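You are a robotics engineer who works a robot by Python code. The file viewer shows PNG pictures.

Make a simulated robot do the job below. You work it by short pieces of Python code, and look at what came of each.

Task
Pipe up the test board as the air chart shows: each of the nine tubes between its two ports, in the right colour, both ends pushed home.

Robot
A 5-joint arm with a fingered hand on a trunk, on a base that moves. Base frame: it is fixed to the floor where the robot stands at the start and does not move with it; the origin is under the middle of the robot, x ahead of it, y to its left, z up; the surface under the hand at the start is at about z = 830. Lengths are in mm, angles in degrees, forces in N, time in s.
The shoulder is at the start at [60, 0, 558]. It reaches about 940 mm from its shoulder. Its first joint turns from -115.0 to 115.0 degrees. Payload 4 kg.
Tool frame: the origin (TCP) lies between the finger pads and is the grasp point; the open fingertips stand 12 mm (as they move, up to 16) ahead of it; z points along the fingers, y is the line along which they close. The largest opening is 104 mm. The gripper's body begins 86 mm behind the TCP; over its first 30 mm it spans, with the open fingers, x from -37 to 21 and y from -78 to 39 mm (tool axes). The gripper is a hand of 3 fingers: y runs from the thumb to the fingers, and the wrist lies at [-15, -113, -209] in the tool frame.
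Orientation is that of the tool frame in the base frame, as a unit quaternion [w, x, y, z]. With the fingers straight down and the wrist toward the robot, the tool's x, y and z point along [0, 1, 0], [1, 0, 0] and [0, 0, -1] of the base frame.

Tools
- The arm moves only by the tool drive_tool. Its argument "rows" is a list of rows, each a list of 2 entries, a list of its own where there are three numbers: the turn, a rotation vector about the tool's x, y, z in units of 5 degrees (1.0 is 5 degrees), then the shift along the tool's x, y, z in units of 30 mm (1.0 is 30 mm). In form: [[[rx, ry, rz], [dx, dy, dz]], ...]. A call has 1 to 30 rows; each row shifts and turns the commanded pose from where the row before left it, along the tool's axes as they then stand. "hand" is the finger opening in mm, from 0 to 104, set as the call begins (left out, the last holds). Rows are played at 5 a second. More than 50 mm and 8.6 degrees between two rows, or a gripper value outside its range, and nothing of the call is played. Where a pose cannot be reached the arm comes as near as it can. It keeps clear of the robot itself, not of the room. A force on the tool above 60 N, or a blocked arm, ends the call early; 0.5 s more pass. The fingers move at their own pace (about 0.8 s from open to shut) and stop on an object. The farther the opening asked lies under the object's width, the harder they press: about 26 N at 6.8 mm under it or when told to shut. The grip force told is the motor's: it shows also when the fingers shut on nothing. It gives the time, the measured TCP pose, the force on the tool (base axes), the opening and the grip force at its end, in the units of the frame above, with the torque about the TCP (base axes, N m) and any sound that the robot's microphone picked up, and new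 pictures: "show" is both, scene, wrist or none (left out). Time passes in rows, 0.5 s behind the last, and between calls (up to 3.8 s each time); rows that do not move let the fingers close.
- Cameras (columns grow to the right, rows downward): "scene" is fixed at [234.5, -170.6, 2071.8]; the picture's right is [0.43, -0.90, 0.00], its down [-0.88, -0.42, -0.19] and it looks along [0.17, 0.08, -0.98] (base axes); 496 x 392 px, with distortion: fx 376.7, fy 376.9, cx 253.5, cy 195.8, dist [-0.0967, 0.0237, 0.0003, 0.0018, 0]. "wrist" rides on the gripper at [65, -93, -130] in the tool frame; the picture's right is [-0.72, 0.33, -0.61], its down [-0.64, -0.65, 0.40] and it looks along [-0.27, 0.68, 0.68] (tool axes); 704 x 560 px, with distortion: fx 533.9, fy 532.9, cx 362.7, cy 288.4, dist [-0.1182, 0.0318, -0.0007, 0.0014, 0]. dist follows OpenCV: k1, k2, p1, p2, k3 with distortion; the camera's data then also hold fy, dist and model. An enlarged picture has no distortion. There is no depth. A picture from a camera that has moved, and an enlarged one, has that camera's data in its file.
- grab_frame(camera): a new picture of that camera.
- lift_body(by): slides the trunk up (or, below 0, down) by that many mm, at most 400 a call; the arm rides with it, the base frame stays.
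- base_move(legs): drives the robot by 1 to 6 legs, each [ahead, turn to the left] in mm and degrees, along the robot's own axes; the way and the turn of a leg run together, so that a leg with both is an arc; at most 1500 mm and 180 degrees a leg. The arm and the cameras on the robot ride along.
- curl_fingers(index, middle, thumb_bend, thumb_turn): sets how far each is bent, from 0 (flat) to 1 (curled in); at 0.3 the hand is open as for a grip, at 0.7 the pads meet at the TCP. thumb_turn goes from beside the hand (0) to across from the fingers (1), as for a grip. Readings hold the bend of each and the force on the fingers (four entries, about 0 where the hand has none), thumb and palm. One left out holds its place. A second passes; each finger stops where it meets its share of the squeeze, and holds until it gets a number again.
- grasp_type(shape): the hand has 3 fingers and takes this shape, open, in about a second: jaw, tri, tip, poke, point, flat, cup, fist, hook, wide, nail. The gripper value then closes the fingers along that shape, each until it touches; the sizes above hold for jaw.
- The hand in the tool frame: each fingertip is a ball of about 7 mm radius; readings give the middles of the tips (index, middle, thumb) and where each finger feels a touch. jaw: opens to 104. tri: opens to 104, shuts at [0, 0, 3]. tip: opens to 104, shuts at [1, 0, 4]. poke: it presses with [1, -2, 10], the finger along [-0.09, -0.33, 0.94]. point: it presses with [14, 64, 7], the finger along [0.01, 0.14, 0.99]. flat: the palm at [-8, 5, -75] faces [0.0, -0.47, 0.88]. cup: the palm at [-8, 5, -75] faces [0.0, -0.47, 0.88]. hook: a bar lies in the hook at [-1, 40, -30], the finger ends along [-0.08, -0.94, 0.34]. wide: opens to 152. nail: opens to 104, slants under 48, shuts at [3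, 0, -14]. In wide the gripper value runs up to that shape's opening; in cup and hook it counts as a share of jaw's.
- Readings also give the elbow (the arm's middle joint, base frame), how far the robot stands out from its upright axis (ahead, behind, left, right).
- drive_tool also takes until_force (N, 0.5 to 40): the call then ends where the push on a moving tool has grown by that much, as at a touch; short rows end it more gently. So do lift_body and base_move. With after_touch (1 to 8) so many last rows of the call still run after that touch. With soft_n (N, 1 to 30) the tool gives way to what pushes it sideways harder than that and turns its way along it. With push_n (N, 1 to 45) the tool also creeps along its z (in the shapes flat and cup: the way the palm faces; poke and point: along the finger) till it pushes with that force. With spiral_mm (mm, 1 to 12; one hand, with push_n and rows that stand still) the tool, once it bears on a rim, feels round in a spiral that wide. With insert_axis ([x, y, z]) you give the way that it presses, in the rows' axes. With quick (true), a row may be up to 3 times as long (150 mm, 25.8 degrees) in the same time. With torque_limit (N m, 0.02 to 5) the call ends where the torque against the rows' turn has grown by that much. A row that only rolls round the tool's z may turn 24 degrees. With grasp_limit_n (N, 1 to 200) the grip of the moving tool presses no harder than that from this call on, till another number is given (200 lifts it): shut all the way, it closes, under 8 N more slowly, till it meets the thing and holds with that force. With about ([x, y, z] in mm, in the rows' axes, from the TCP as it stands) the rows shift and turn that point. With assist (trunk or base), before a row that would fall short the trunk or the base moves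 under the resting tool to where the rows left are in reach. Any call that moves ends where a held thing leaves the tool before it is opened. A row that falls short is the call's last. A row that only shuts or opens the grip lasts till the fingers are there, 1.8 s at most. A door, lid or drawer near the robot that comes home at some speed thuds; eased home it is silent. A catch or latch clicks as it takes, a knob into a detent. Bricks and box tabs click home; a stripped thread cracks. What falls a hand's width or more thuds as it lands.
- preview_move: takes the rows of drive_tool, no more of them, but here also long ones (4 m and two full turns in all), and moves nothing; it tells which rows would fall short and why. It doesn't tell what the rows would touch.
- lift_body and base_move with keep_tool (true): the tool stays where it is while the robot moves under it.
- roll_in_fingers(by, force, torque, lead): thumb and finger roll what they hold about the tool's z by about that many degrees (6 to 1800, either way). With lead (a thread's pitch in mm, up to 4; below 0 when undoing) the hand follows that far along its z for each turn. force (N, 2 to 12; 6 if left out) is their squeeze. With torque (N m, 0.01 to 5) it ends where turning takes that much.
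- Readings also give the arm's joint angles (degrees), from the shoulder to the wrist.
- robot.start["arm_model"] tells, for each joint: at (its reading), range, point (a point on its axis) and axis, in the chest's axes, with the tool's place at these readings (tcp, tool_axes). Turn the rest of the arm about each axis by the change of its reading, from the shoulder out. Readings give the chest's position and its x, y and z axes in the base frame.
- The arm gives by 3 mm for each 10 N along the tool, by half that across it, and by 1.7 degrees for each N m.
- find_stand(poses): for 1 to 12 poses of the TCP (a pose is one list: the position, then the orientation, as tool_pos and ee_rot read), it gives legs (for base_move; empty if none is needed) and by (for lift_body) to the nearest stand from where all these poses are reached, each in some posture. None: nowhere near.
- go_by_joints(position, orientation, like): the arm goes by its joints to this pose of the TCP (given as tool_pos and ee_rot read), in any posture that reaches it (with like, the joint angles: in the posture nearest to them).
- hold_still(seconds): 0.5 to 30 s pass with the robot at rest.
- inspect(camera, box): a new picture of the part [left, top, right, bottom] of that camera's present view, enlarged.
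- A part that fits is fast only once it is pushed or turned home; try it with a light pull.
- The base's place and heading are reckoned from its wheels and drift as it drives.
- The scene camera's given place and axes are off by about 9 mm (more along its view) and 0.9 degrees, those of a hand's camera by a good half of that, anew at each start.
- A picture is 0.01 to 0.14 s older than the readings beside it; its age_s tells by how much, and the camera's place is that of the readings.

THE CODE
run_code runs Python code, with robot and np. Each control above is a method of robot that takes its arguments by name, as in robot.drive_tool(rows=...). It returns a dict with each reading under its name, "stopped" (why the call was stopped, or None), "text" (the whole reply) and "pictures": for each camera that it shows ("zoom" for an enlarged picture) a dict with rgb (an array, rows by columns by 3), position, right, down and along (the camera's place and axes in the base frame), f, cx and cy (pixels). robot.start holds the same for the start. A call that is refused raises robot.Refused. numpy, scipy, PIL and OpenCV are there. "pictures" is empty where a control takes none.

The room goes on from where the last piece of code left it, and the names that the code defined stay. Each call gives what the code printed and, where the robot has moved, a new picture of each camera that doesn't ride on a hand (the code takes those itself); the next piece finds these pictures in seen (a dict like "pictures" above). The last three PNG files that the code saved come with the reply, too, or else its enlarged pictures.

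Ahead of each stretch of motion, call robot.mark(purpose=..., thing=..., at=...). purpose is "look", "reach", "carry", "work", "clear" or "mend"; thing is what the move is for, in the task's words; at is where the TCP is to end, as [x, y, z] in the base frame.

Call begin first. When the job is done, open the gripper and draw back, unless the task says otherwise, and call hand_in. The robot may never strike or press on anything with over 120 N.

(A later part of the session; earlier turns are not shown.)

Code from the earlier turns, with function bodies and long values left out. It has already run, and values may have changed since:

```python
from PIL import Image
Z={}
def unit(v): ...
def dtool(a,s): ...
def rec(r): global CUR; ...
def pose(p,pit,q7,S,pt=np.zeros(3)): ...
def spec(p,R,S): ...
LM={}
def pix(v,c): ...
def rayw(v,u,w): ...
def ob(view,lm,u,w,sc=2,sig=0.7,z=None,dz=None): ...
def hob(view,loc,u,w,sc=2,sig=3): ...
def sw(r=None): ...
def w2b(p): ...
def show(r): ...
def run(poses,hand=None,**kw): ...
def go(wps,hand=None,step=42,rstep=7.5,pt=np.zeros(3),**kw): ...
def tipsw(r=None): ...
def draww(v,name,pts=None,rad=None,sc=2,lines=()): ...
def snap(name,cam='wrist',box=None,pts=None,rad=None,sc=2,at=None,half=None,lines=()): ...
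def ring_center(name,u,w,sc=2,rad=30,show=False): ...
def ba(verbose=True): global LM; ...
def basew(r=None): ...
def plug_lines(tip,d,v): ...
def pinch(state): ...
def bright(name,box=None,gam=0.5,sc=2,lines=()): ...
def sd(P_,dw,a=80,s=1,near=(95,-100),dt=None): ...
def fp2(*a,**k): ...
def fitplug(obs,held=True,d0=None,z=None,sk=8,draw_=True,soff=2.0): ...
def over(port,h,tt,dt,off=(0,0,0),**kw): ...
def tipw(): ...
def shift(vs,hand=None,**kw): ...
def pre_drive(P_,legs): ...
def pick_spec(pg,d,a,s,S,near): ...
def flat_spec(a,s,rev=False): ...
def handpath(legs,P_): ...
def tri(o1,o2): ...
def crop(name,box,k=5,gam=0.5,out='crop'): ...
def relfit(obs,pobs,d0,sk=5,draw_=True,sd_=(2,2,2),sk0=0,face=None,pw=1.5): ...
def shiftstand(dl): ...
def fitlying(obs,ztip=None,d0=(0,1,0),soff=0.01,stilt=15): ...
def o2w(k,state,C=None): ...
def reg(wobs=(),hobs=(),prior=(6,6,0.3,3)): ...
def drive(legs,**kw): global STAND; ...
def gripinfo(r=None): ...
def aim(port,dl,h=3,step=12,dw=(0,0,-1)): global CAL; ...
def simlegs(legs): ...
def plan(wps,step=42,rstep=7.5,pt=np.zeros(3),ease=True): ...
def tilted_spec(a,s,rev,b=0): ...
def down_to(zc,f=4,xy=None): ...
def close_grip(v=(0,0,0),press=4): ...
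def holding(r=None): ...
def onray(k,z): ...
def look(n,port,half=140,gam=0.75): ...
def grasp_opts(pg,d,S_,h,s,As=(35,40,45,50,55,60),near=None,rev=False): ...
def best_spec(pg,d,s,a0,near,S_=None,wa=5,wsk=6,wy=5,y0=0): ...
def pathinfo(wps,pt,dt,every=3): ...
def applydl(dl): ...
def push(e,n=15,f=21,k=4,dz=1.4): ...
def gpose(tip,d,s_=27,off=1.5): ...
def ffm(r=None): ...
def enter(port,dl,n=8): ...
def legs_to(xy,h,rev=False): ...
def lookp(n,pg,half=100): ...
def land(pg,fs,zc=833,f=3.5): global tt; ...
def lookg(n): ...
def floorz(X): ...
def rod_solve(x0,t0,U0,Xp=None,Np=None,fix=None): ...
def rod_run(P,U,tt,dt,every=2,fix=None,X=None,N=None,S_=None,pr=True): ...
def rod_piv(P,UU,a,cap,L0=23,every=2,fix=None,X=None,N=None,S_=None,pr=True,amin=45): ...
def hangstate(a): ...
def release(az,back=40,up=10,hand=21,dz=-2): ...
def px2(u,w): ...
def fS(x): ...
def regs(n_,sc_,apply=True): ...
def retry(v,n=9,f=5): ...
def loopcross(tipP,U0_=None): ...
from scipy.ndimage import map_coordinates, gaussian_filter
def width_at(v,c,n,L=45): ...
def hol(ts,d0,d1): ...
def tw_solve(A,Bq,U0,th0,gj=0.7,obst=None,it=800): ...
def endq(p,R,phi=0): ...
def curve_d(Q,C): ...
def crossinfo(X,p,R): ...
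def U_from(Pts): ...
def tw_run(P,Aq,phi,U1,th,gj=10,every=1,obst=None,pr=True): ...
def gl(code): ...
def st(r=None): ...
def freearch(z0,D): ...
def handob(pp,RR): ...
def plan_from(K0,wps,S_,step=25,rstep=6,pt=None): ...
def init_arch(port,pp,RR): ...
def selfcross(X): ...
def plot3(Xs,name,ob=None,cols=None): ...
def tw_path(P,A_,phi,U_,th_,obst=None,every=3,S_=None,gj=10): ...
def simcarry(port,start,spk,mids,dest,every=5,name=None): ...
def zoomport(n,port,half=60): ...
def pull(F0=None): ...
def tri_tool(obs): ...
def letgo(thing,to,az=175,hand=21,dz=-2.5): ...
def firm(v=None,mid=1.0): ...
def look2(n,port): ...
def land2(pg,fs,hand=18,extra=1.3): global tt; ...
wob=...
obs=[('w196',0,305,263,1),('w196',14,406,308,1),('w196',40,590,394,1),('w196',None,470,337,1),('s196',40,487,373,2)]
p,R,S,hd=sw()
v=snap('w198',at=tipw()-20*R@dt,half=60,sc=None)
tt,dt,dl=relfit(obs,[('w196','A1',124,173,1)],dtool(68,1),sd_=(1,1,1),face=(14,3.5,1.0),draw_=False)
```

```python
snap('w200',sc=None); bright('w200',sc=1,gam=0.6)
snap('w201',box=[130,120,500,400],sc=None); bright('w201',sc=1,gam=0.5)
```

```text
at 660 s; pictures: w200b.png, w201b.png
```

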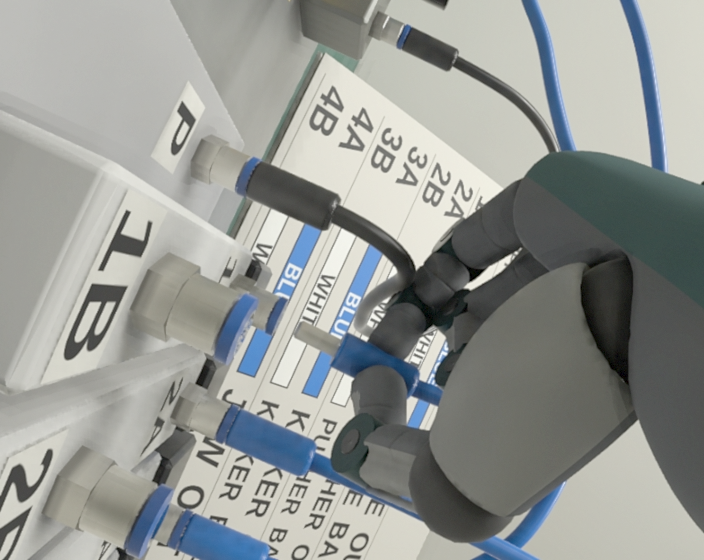

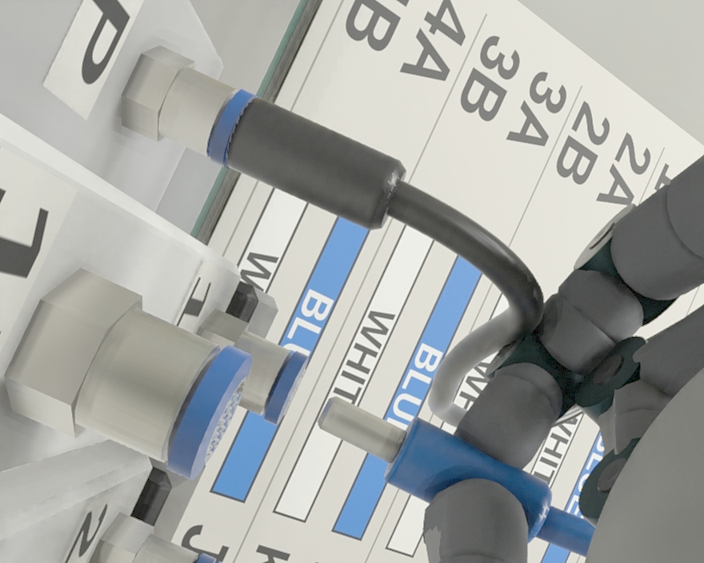

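```python
robot.mark(purpose='mend',thing='blue plug at 1A, free the black tube from under the finger',at=w2b(sw()[0]))
r=shift([[-8,-1,3],[-20,-3,5],[-34,-6,3],[-40,-8,0],[-40,-8,0]])
snap('w202',sc=None); bright('w202',sc=1,gam=0.6); snap('s202','scene',at=sw()[0]+[20,20,0],half=30)
```

```text
t 661.4 stop None | p [ 414.4 -467.1  931.9] spec [104.4 -74.3] F [ 0.9 -2.3  2.7] M [ 76.  -7. -30.] gap 4.4 grip 21.5 ff [22.7, 0.0, 0.0, 0.1, 20.9, 0.0]
   > touch: [[1.7, 5.1, -12.0], -, [2.8, -5.6, -12.1]]
   > joints allow a turn about the tool's z of: [0.0, 0.0]
at 662 s; pictures: scene, w202b.png, s202.png
```

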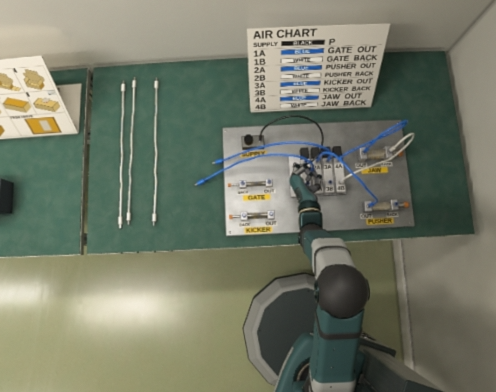

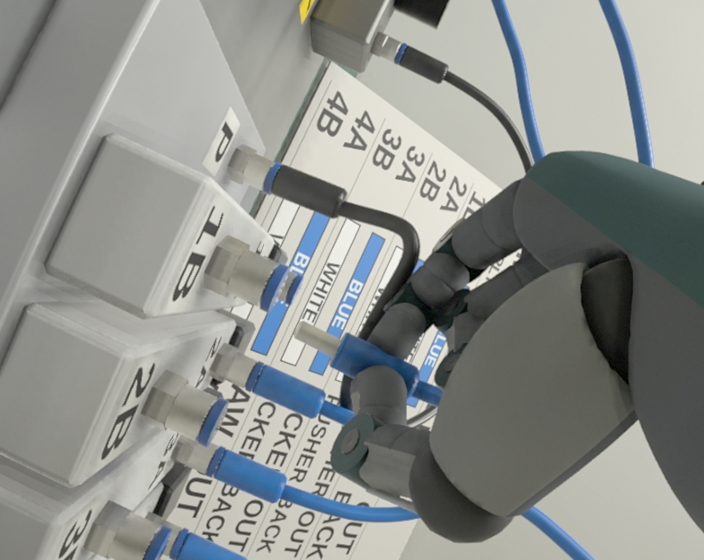

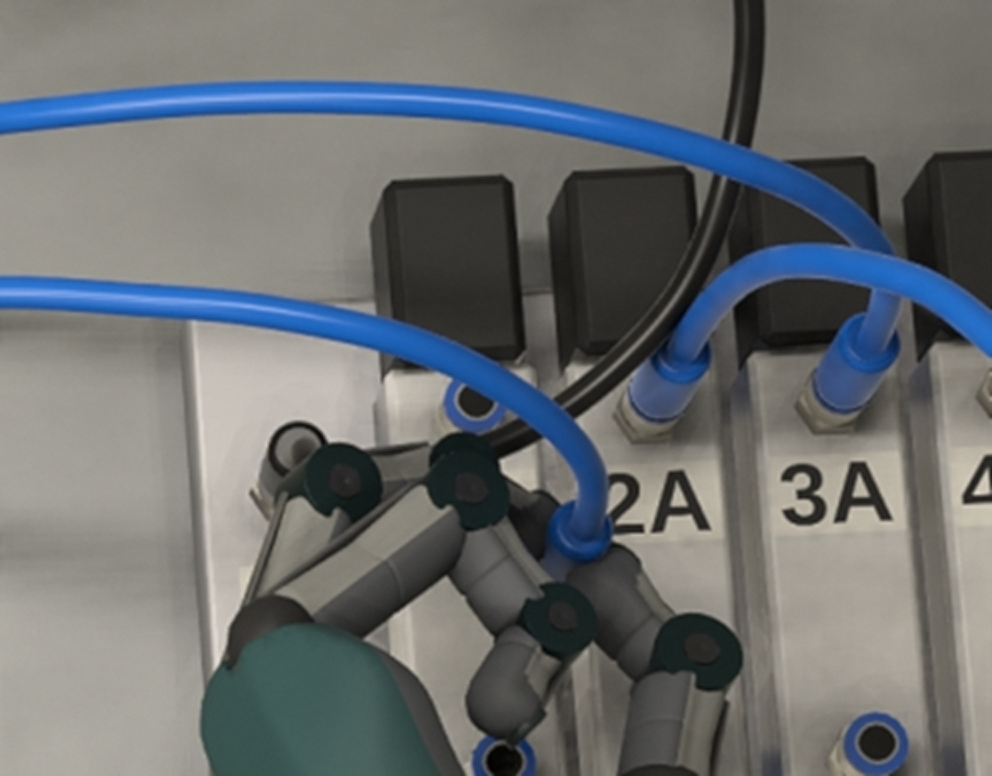

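```python
r=shift([[0,0,10],[-2,-2,24],[-8,-8,38],[-14,-18,42],[-14,-18,42]])
snap('w203',sc=None); bright('w203',sc=1,gam=0.6); snap('s203','scene',at=sw()[0]+[20,20,0],half=30); print(tipw()-LM['A1'])
```

```text
t 662.8 stop None | p [ 399.6 -483.6  972. ] spec [105.1 -74.6] F [ 0.1 -0.3 -0.3] M [-45.   2.  20.] gap 4.4 grip 21.7 ff [22.4, 0.2, 0.1, 0.0, 20.6, 0.0]
   > touch: [[2.8, 5.1, -12.3], -, [2.8, -6.0, -12.3]]
   > joints allow a turn about the tool's z of: [0.0, 0.0]
[-53.7 -25.4  46.6]
at 663 s; pictures: scene, w203b.png, s203.png
```

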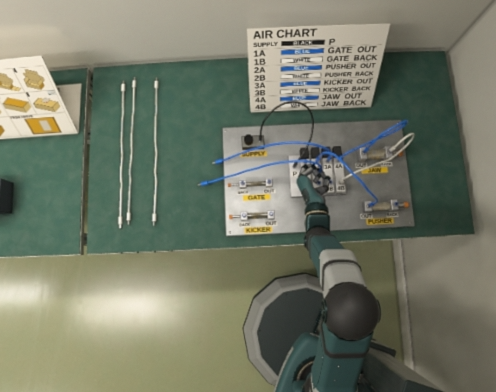

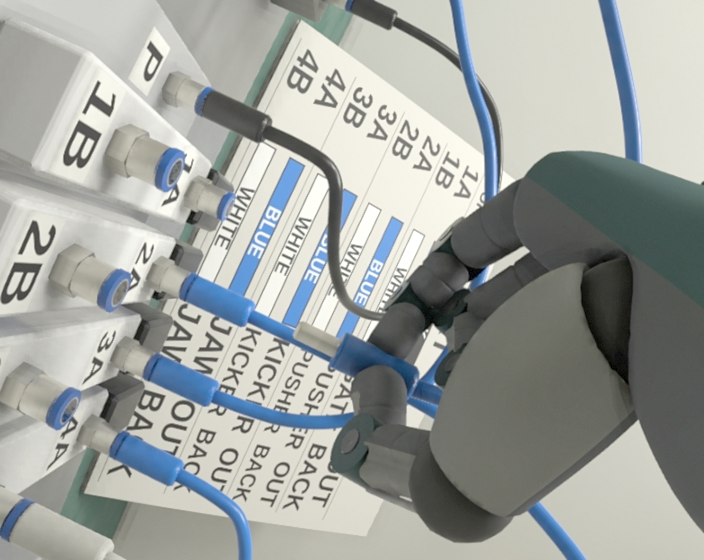

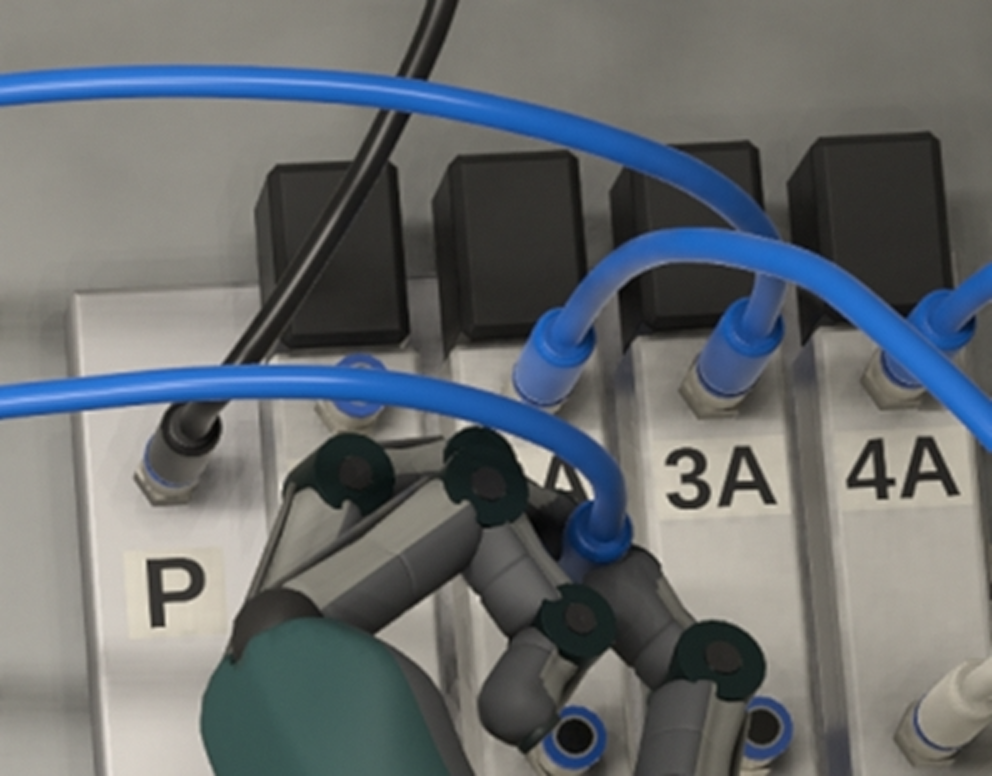

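```python
snap('w204',box=[150,40,470,340],sc=None); bright('w204',sc=1,gam=0.6); snap('s204','scene',box=[235,85,345,185]); print(CUR['clock'])
```

```text
662.8
at 663 s; pictures: w204b.png, s204.png
```

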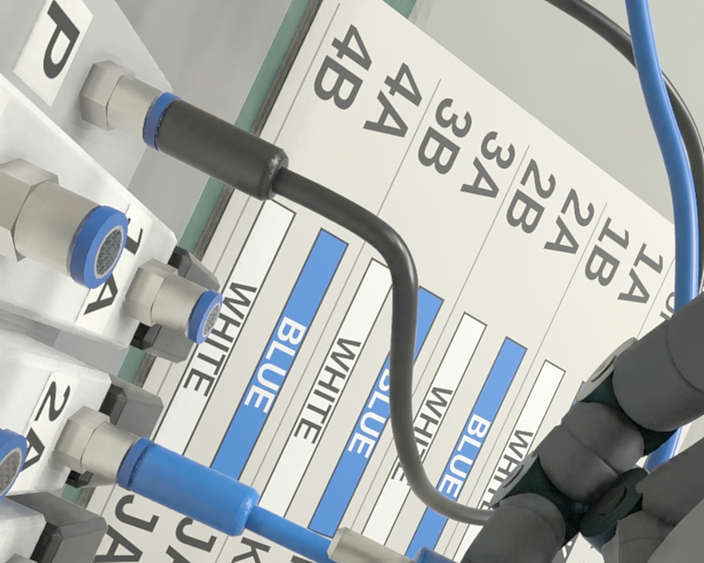

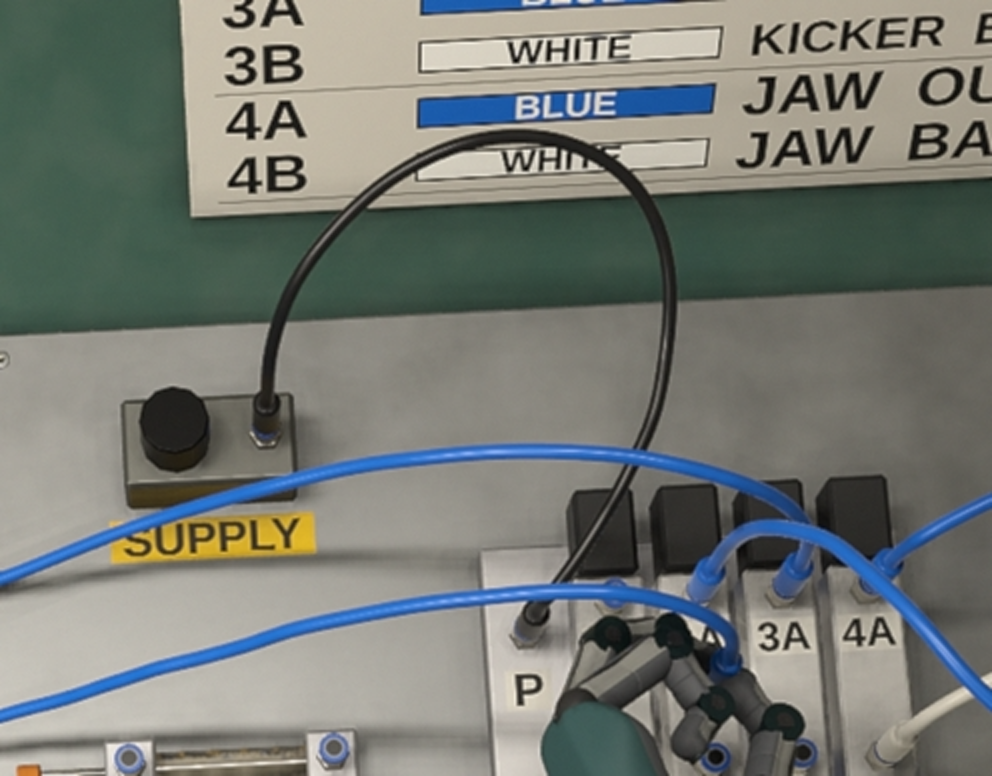

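```python
robot.mark(purpose='carry',thing='blue tube, first plug to port 1A',at=w2b([454,-459,930]))
p,R,S,hd=sw(); s_=spec(p,R,S); w_=sd(LM['A1']+[0,0,4],(0,0,-1),dt=dt,near=s_); A1=LM['A1']
r=go([(A1+[-53,-20,18],*w_[1:]),(A1+[-44,-16,5.5],*w_[1:]),(A1+[-20,-7,4.5],*w_[1:]),(A1+[-0.5,0.3,3.5],*w_[1:])],pt=tt,step=11); gripinfo()
look2(205,'A1'); snap('w206',sc=None); bright('w206',sc=1,gam=0.6)
```

```text
t 665.5 stop None | p [ 452.3 -456.5  930.1] spec [104.5 -74.3] F [-1.6 -1.2 -0.2] M [10. 18. 60.] gap 4.4 grip 22.4 ff [23.3, 0.1, 0.0, 0.0, 21.4, 0.0]
   > touch: [[2.8, 4.7, -11.8], -, [2.8, -4.6, -11.8]]
   > joints allow a turn about the tool's z of: [0.0, 0.0]
665.5 gap 4.4 grip 22.4 ff 23.3 21.4 balls 19.6 touch-centre [-0.1  0.5  3.3]
tip-port [-1.1  1.4  4.6] port px [195.1 204.5]
at 666 s; pictures: scene, w205b.png, s205.png, w206b.png
```

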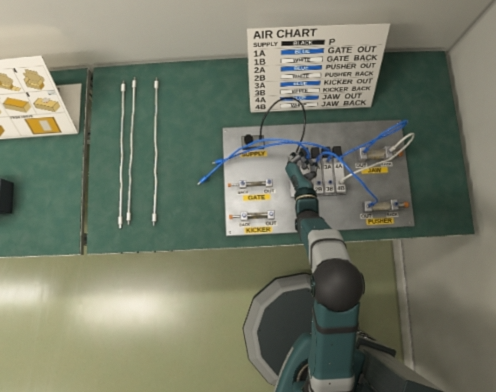

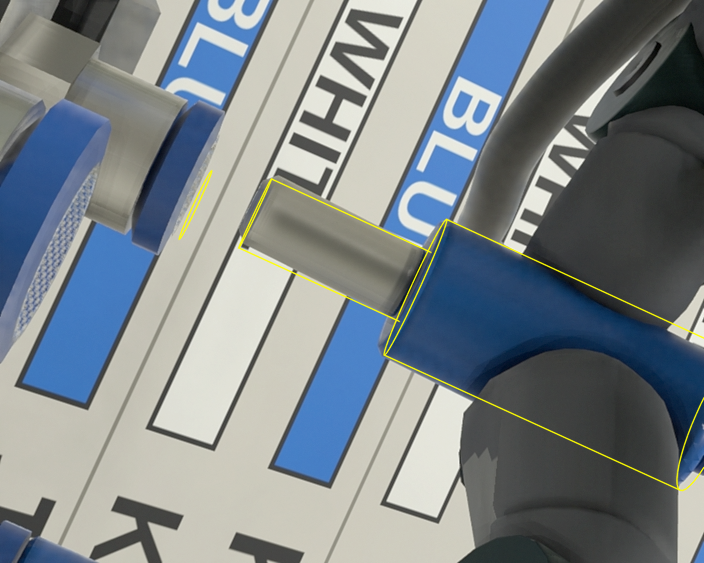

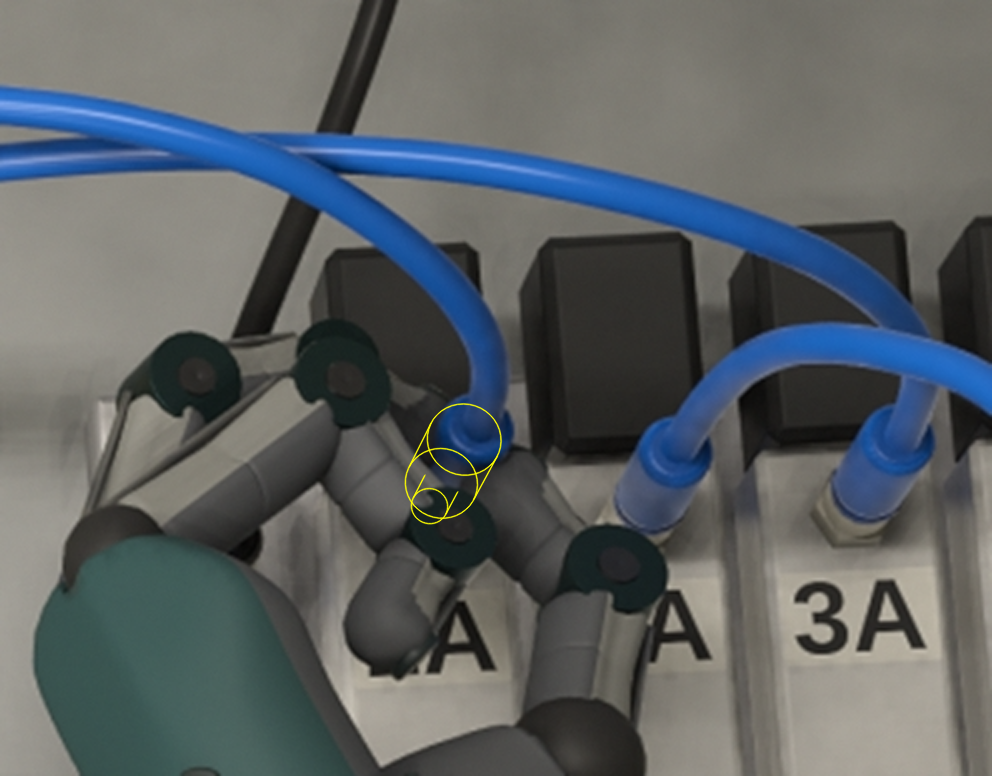

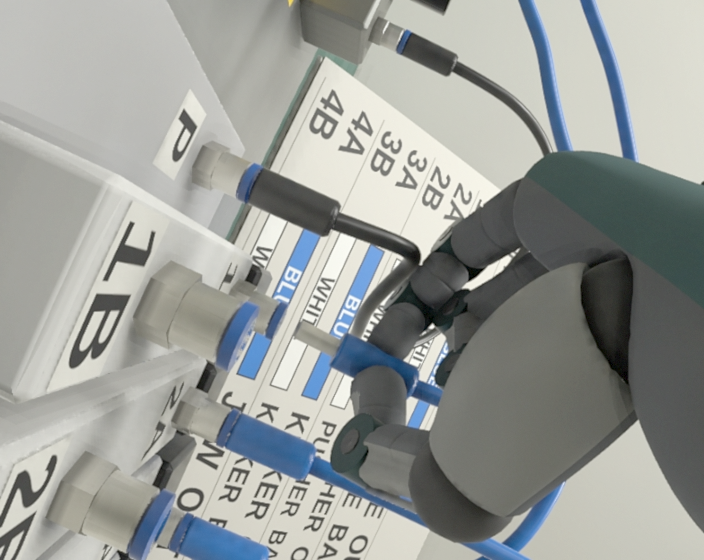

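```python
r=enter('A1',[1.1,-1.4,1.3],n=10); zoomport(207,'A1')
```

```text
[ 0.  -0.  -5.9]
t 667.8 stop stopped in row 8: the force on the tool changed by as much as was asked; the commanded pose now lies on the row's line, as far along as the tool got | p [ 456.3 -458.8  925.8] spec [104.  -73.9] F [-0.5 -1.8  2.8] M [129. -13.  10.] gap 4.4 grip 22.2 ff [23.1, 0.0, 0.0, 0.0, 21.1, 0.0]
   > touch: [[2.0, 4.8, -12.2], -, [3.0, -5.0, -12.0]]
   > joints allow a turn about the tool's z of: [0.0, 0.0]
   > stopped in row 8: the force on the tool changed by as much as was asked; the commanded pose now lies on the row's line, as far along as the tool got
667.8 gap 4.4 grip 22.2 ff 23.1 21.1 balls 19.8 touch-centre [-0.7  0.2  3.3]
tip [ 3.2 -0.7  0.3] pinch [ 4.8 -1.5 28.8]
at 668 s; pictures: scene, w207b.png
```

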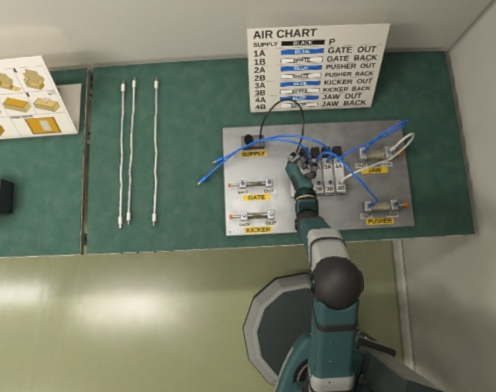

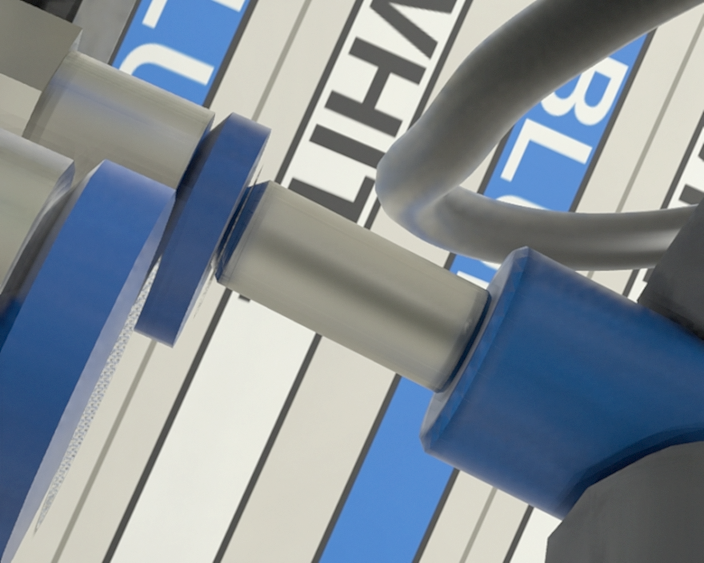

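```python
def edge_pts(v,a,b,L=7,n=15):
    im=gaussian_filter(np.asarray(v['rgb']).astype(float),(0.8,0.8,0)); a=np.array(a,float); b=np.array(b,float); t=unit(b-a); nn=np.array([t[1],-t[0]]); s=np.arange(-L,L+.01,.2); out=[]
    for w in np.linspace(0,1,n):
        c=a+(b-a)*w; pr=np.array([map_coordinates(im[...,k],[c[1]+s*nn[1],c[0]+s*nn[0]],order=3) for k in range(3)]); g=np.linalg.norm(np.gradient(pr,axis=1),axis=0); out.append((s[np.argmax(g)],g.max(),w))
    out=np.array(out); med=np.median(out[:,0]); ok=abs(out[:,0]-med)<2
    return (a+b)/2+nn*np.average(out[ok,0],weights=out[ok,1]),ok.sum()
def angw(vn,e1,e2):
    v=Z[vn]; p1,n1=edge_pts(v,*e1); p2,n2=edge_pts(v,*e2); t=unit(unit(np.subtract(e1[1],e1[0]))+unit(np.subtract(e2[1],e2[0]))); dv=p2-p1; dv=dv-t*(dv@t); m=(p1+p2)/2
    r0=rayw(v,*(m-dv/2))[1]; r1=rayw(v,*(m+dv/2))[1]; return np.arccos(r0@r1),n1,n2
for vn,st1,st2,c1,c2 in [('w176',((315,167),(370,194)),((260,266),(320,297)),((283,84),(310,97)),((174,293),(202,307))),('w175',((300,151),(365,183)),((250,247),(310,279)),((272,80),(299,94)),((166,287),(195,300))),('w207',((280,186),(340,216)),((235,291),(300,323)),((238,115),(264,127)),((142,334),(168,344)))]:
    s_=angw(vn,st1,st2); c_=angw(vn,c1,c2); print(vn,s_,c_,'stem dist %.1f'%(6/s_[0]),'collar dist %.1f'%(12.4/c_[0]))
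snap('s207','scene',at=sw()[0],half=20,lines=plug_lines(LM['A1'],np.array([0,0,-1.]),Z['s205']))
```

```text
w176 (np.float64(0.035965539845735105), np.int64(15), np.int64(15)) (np.float64(0.07436889746077072), np.int64(15), np.int64(15)) stem dist 166.8 collar dist 166.7
w175 (np.float64(0.03586252309877777), np.int64(15), np.int64(15)) (np.float64(0.07303910220203728), np.int64(15), np.int64(15)) stem dist 167.3 collar dist 169.8
w207 (np.float64(0.036650342333625276), np.int64(15), np.int64(12)) (np.float64(0.07581790225035143), np.int64(13), np.int64(13)) stem dist 163.7 collar dist 163.5
at 668 s; pictures: s207.png
```

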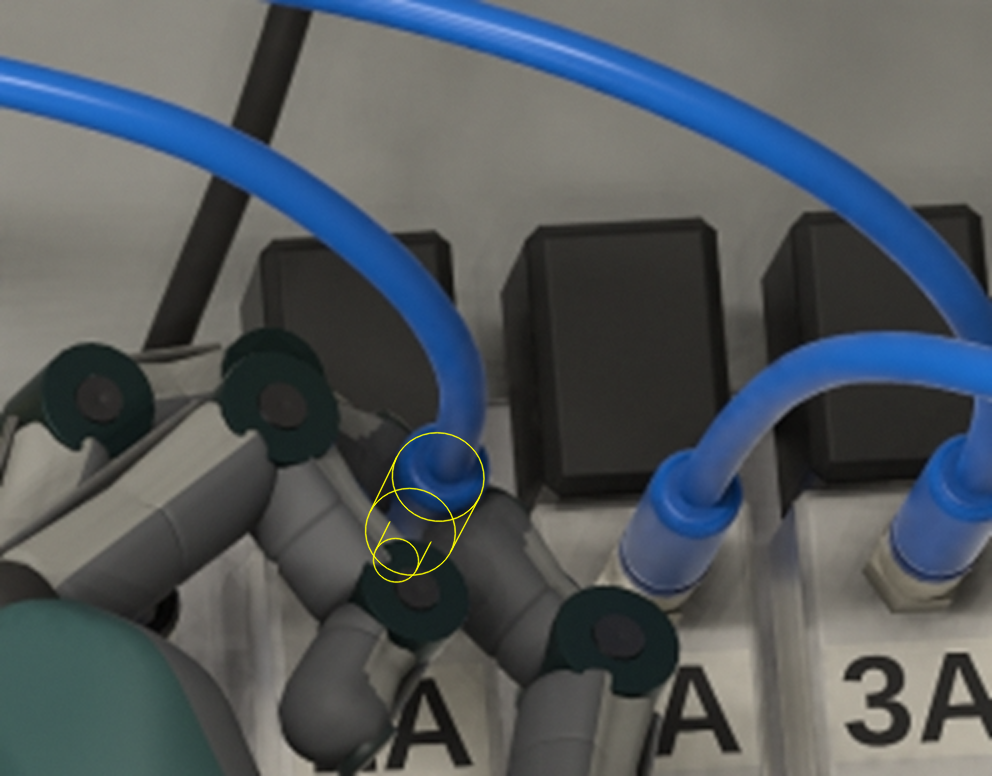

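```python
r=shift([[-0.3,-0.4,0.8],[-0.6,-0.8,0.3]]+[[-0.8,-0.8,-1.2*i] for i in range(1,7)],until_force=7); gripinfo(); print(tipw()-LM['A1']); zoomport(208,'A1'); snap('w209',sc=None); bright('w209',sc=1,gam=0.6)
```

```text
t 670.2 stop stopped in row 8: the force on the tool changed by as much as was asked; the commanded pose now lies on the row's line, as far along as the tool got | p [ 455.  -459.1  923.6] spec [104.1 -74. ] F [-0.8 -0.5  3.7] M [144.  13. -30.] gap 4.4 grip 22.0 ff [22.9, 0.0, 0.1, 0.0, 21.2, 0.0]
   > touch: [[2.2, 5.2, -12.3], -, [3.1, -4.8, -12.2]]
   > joints allow a turn about the tool's z of: [0.0, 0.0]
   > stopped in row 8: the force on the tool changed by as much as was asked; the commanded pose now lies on the row's line, as far along as the tool got
670.2 gap 4.4 grip 22.0 ff 22.9 21.2 balls 19.8 touch-centre [-0.5  0.5  3.1]
[ 1.8 -1.  -1.9]
at 670 s; pictures: scene, w208b.png, w209b.png
```

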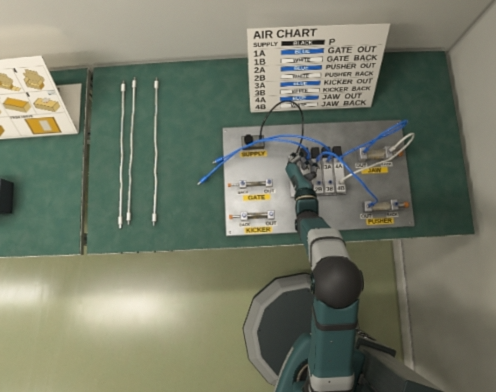

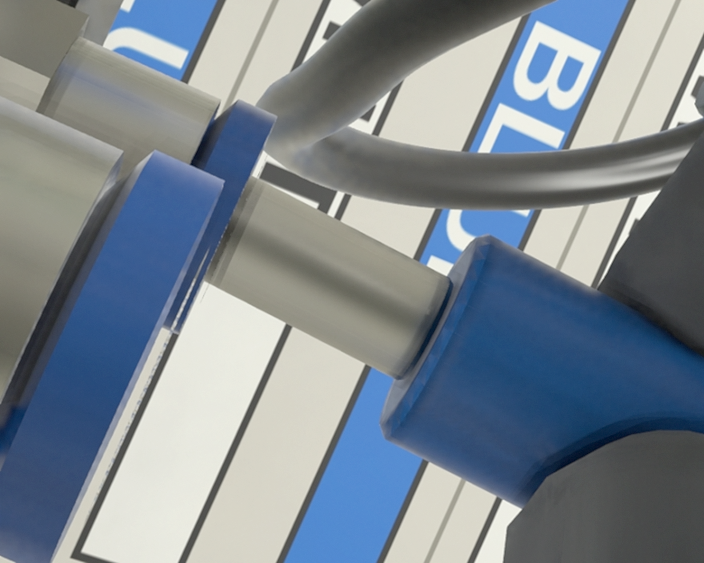

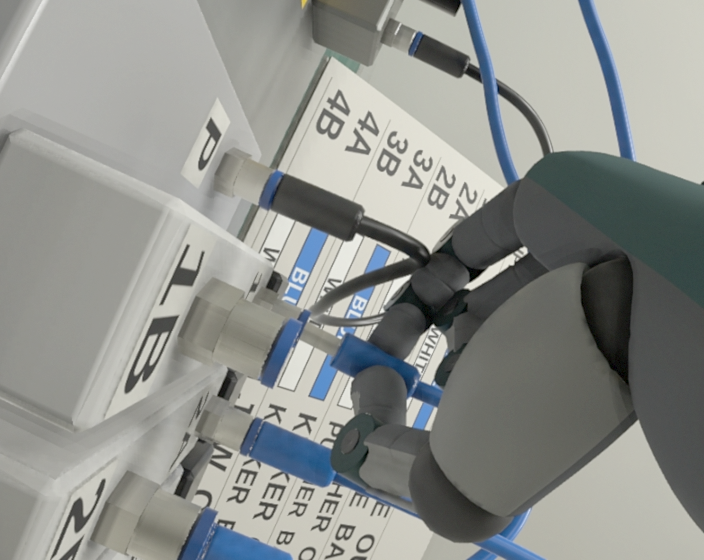

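```python
p,R,S,hd=sw(); pq=pinch(CUR); g=p+R@pq; s0=np.array(spec(p,R,S)); dt2=unit(dtool(52,1)+[0,dt[1],0]); s1=np.array(sd(g,(0,0,-1),dt=dt2,near=s0)[1:]); print(s0,s1)
P=[pose(g+[-0.25*i,-0.1*i,-1.5*i],*s0,S,pq) for i in (1,2,3)]+[pose(g+[-0.9,-0.3,-4.5-0.4*i],*(s0+(s1-s0)*i/6),S,pq) for i in range(1,7)]
r=run(P,until_force=12); gripinfo(); p,R,S,hd=sw(); print(p+R@pq-LM['A1'])
zoomport(210,'A1'); snap('w211',sc=None); bright('w211',sc=1,gam=0.6)
```

```text
[104.1 -74. ] [117.3 -62.3]
t 672.5 stop None | p [ 452.4 -459.3  915.7] spec [116.7 -62.7] F [ 4.4 -1.4  7.4] M [115. -40.  30.] gap 5.0 grip 22.7 ff [23.6, 0.1, 0.0, 0.1, 22.3, 0.0]
   > touch: [[3.8, 6.3, -11.1], -, [2.9, -5.0, -11.8]]
   > joints allow a turn about the tool's z of: [0.0, 0.0]
672.5 gap 5.0 grip 22.7 ff 23.6 22.3 balls 19.9 touch-centre [1.4 0.8 3.4]
[ 2.3 -1.7 22.1]
at 673 s; pictures: scene, w210b.png, w211b.png
```

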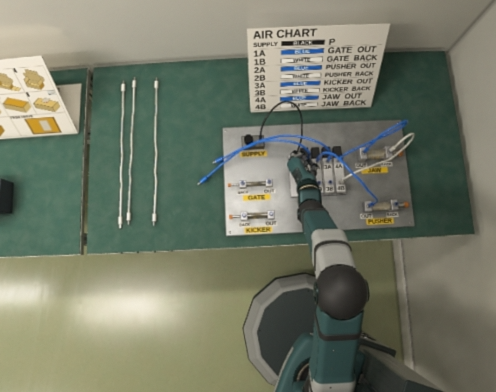

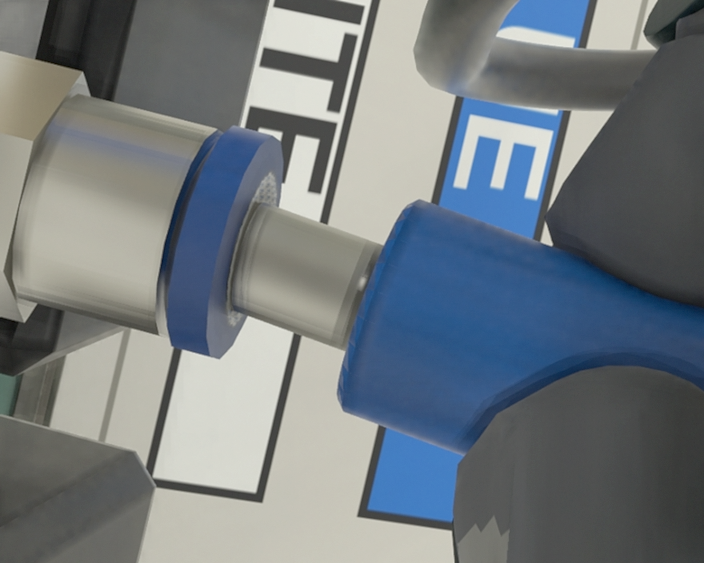

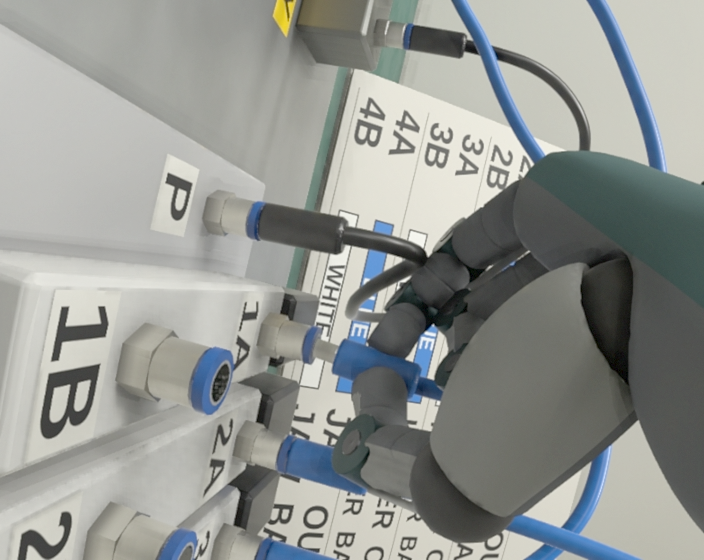

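```python
r=push([-1.8,1.8],n=10,k=3); p,R,S,hd=sw(); print(p+R@pq-LM['A1'])
zoomport(212,'A1'); snap('w213',sc=None); bright('w213',sc=1,gam=0.6)
```

```text
t 675.0 stop None | p [ 451.8 -457.2  906.9] spec [116.5 -62.1] F [ 3.3 -1.2 15.8] M [ 333.   47. -140.] gap 4.8 grip 22.1 ff [22.4, 0.0, 0.0, 0.0, 22.0, 0.0]
   > touch: [[2.2, 6.1, -12.1], -, [2.2, -5.1, -11.9]]
   > joints allow a turn about the tool's z of: [0.0, 0.0]
   > heard: snap
675.0 gap 4.8 grip 22.1 ff 22.4 22.0 balls 20.3 touch-centre [0.4 0.9 2.9]
[ 1.7  0.4 13.3]
at 675 s; pictures: scene, w212b.png, w213b.png
```

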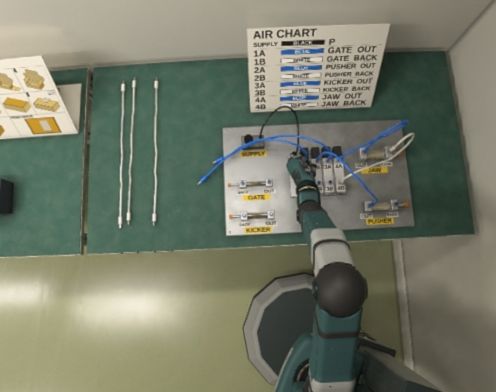

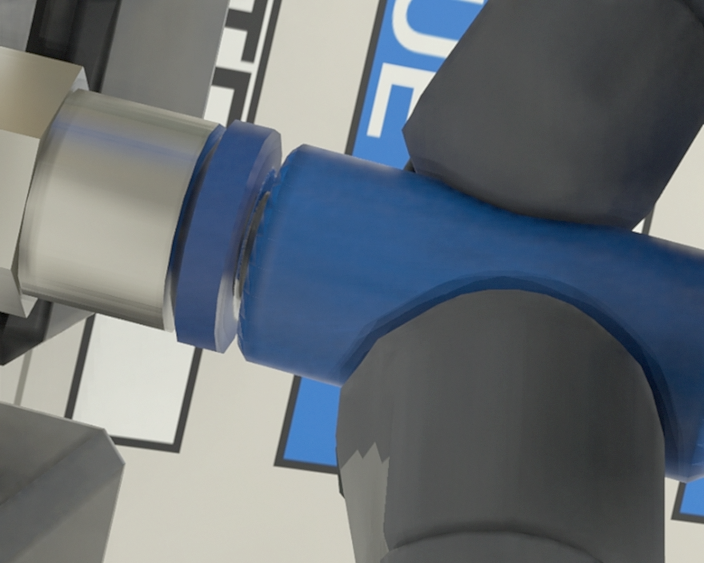

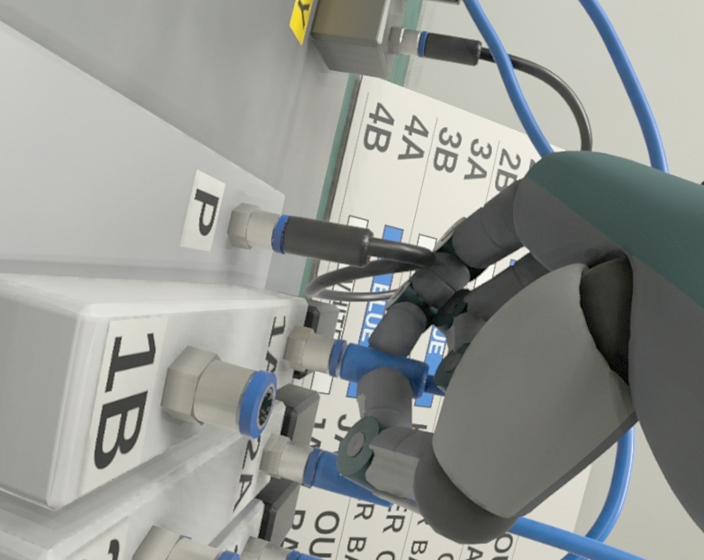

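```python
r=shift([[-0.3,0.2,-1.2],[-0.5,0.3,-2.4],[-0.5,0.3,-3.4],[-0.5,0.3,-3.4]]); gripinfo(); zoomport(214,'A1')
```

```text
t 676.1 stop None | p [ 450.8 -457.5  904.6] spec [116.4 -62.3] F [ 5.8 -0.4 22.1] M [ 378.   68. -140.] gap 4.9 grip 22.4 ff [23.0, 0.0, 0.0, 0.0, 21.8, 0.0]
   > touch: [[2.3, 6.0, -10.7], -, [2.1, -4.3, -10.7]]
   > joints allow a turn about the tool's z of: [0.0, 0.0]
676.1 gap 4.9 grip 22.4 ff 23.0 21.8 balls 19.9 touch-centre [1.  0.4 5.4]
at 676 s; pictures: scene, w214b.png
```

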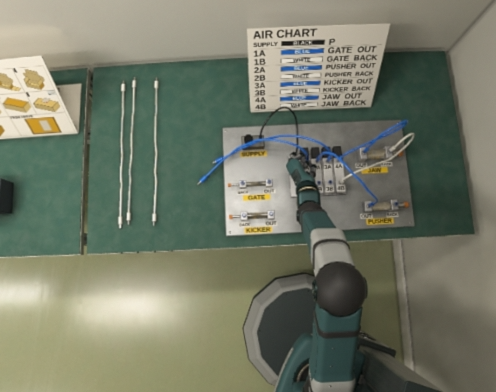

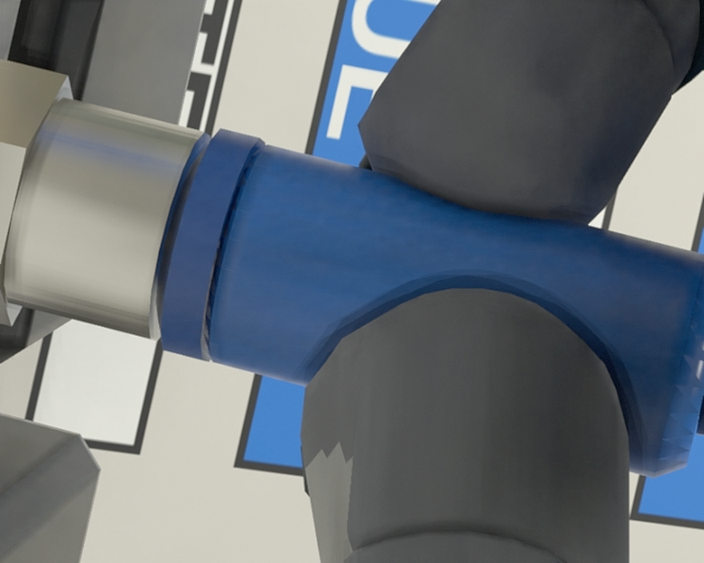

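```python
r=pull(F0=18); zoomport(215,'A1')
if CUR['wrist_force'][2]<0:
    p,R,S,hd=sw(); hb=-unit(np.r_[R[:2,2],0]); z_=np.array([0,0,-1.0])
    robot.mark(purpose='clear',thing='blue plug at 1A',at=w2b([395,-440,965]))
    r=shift([z_*0.7,z_,z_+hb*1+[0,0,2],z_+hb*5+[0,0,12],z_+hb*10+[-2,0,28],z_+hb*15+[-15,0,42],z_+hb*18+[-42,0,50]],hand=21)
    snap('w216',sc=None); bright('w216',sc=1,gam=0.6); snap('s216','scene',box=[185,90,345,215])
```

```text
t 677.2 stop None | p [ 451.5 -458.5  907.7] spec [117.1 -62.5] F [ 5.4  0.8 -1.8] M [150. -59. -90.] gap 4.8 grip 20.3 ff [21.3, 0.1, 0.1, 0.0, 19.2, 0.0]
   > mean force: [4.14, 2.53, -0.98]
   > touch: [[3.5, 5.8, -10.7], -, [2.5, -5.6, -12.3]]
   > joints allow a turn about the tool's z of: [0.0, 0.0]
t 679.1 stop None | p [ 394.6 -445.   956.3] spec [117.5 -62.7] F [-0.2 -0.7  0.5] M [ 0.  0. 30.] gap 22.2 grip 0.2 ff [0.0, 0.0, 0.0, 0.0, 0.1, 0.1]
   > joints allow a turn about the tool's z of: [0.0, 0.0]
at 679 s; pictures: scene, w215b.png, w216b.png, s216.png
```

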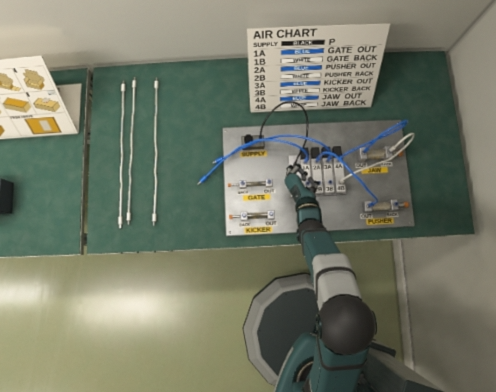

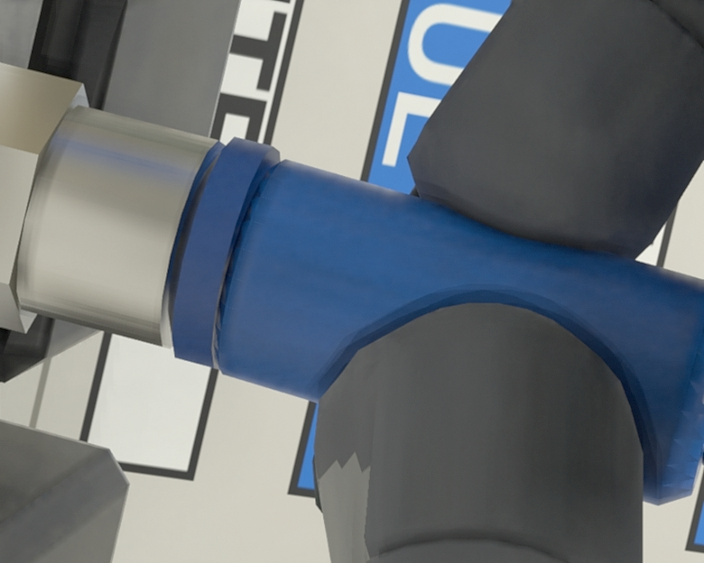

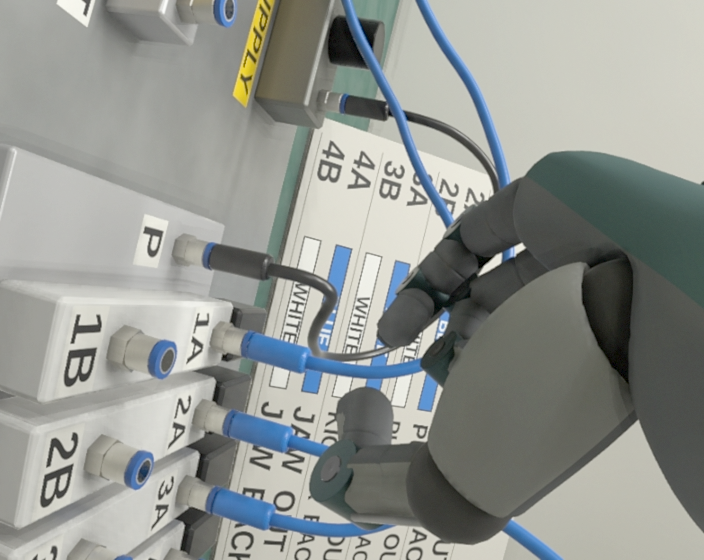

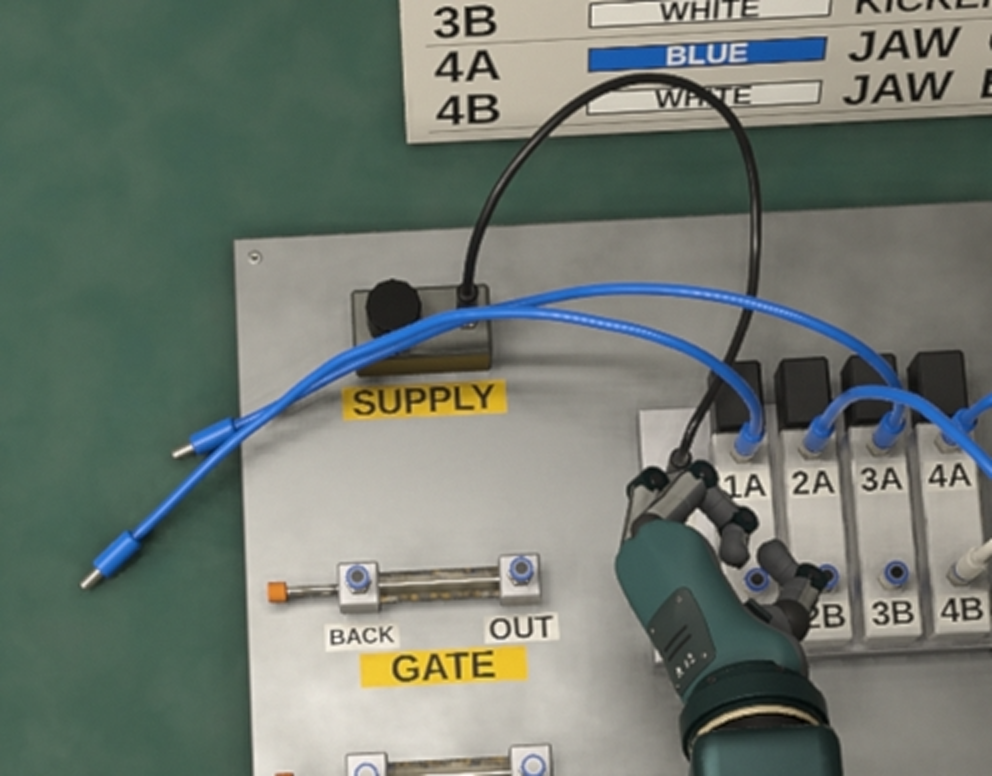

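```python
snap('s217','scene',at=[430,-130,845],half=30)
snap('s218','scene',at=[335,-286,875],half=33,pts=[LM[k] for k in ('GO','GB','KO','KB')])
```

```text
at 679 s; pictures: s217.png, s218.png
```

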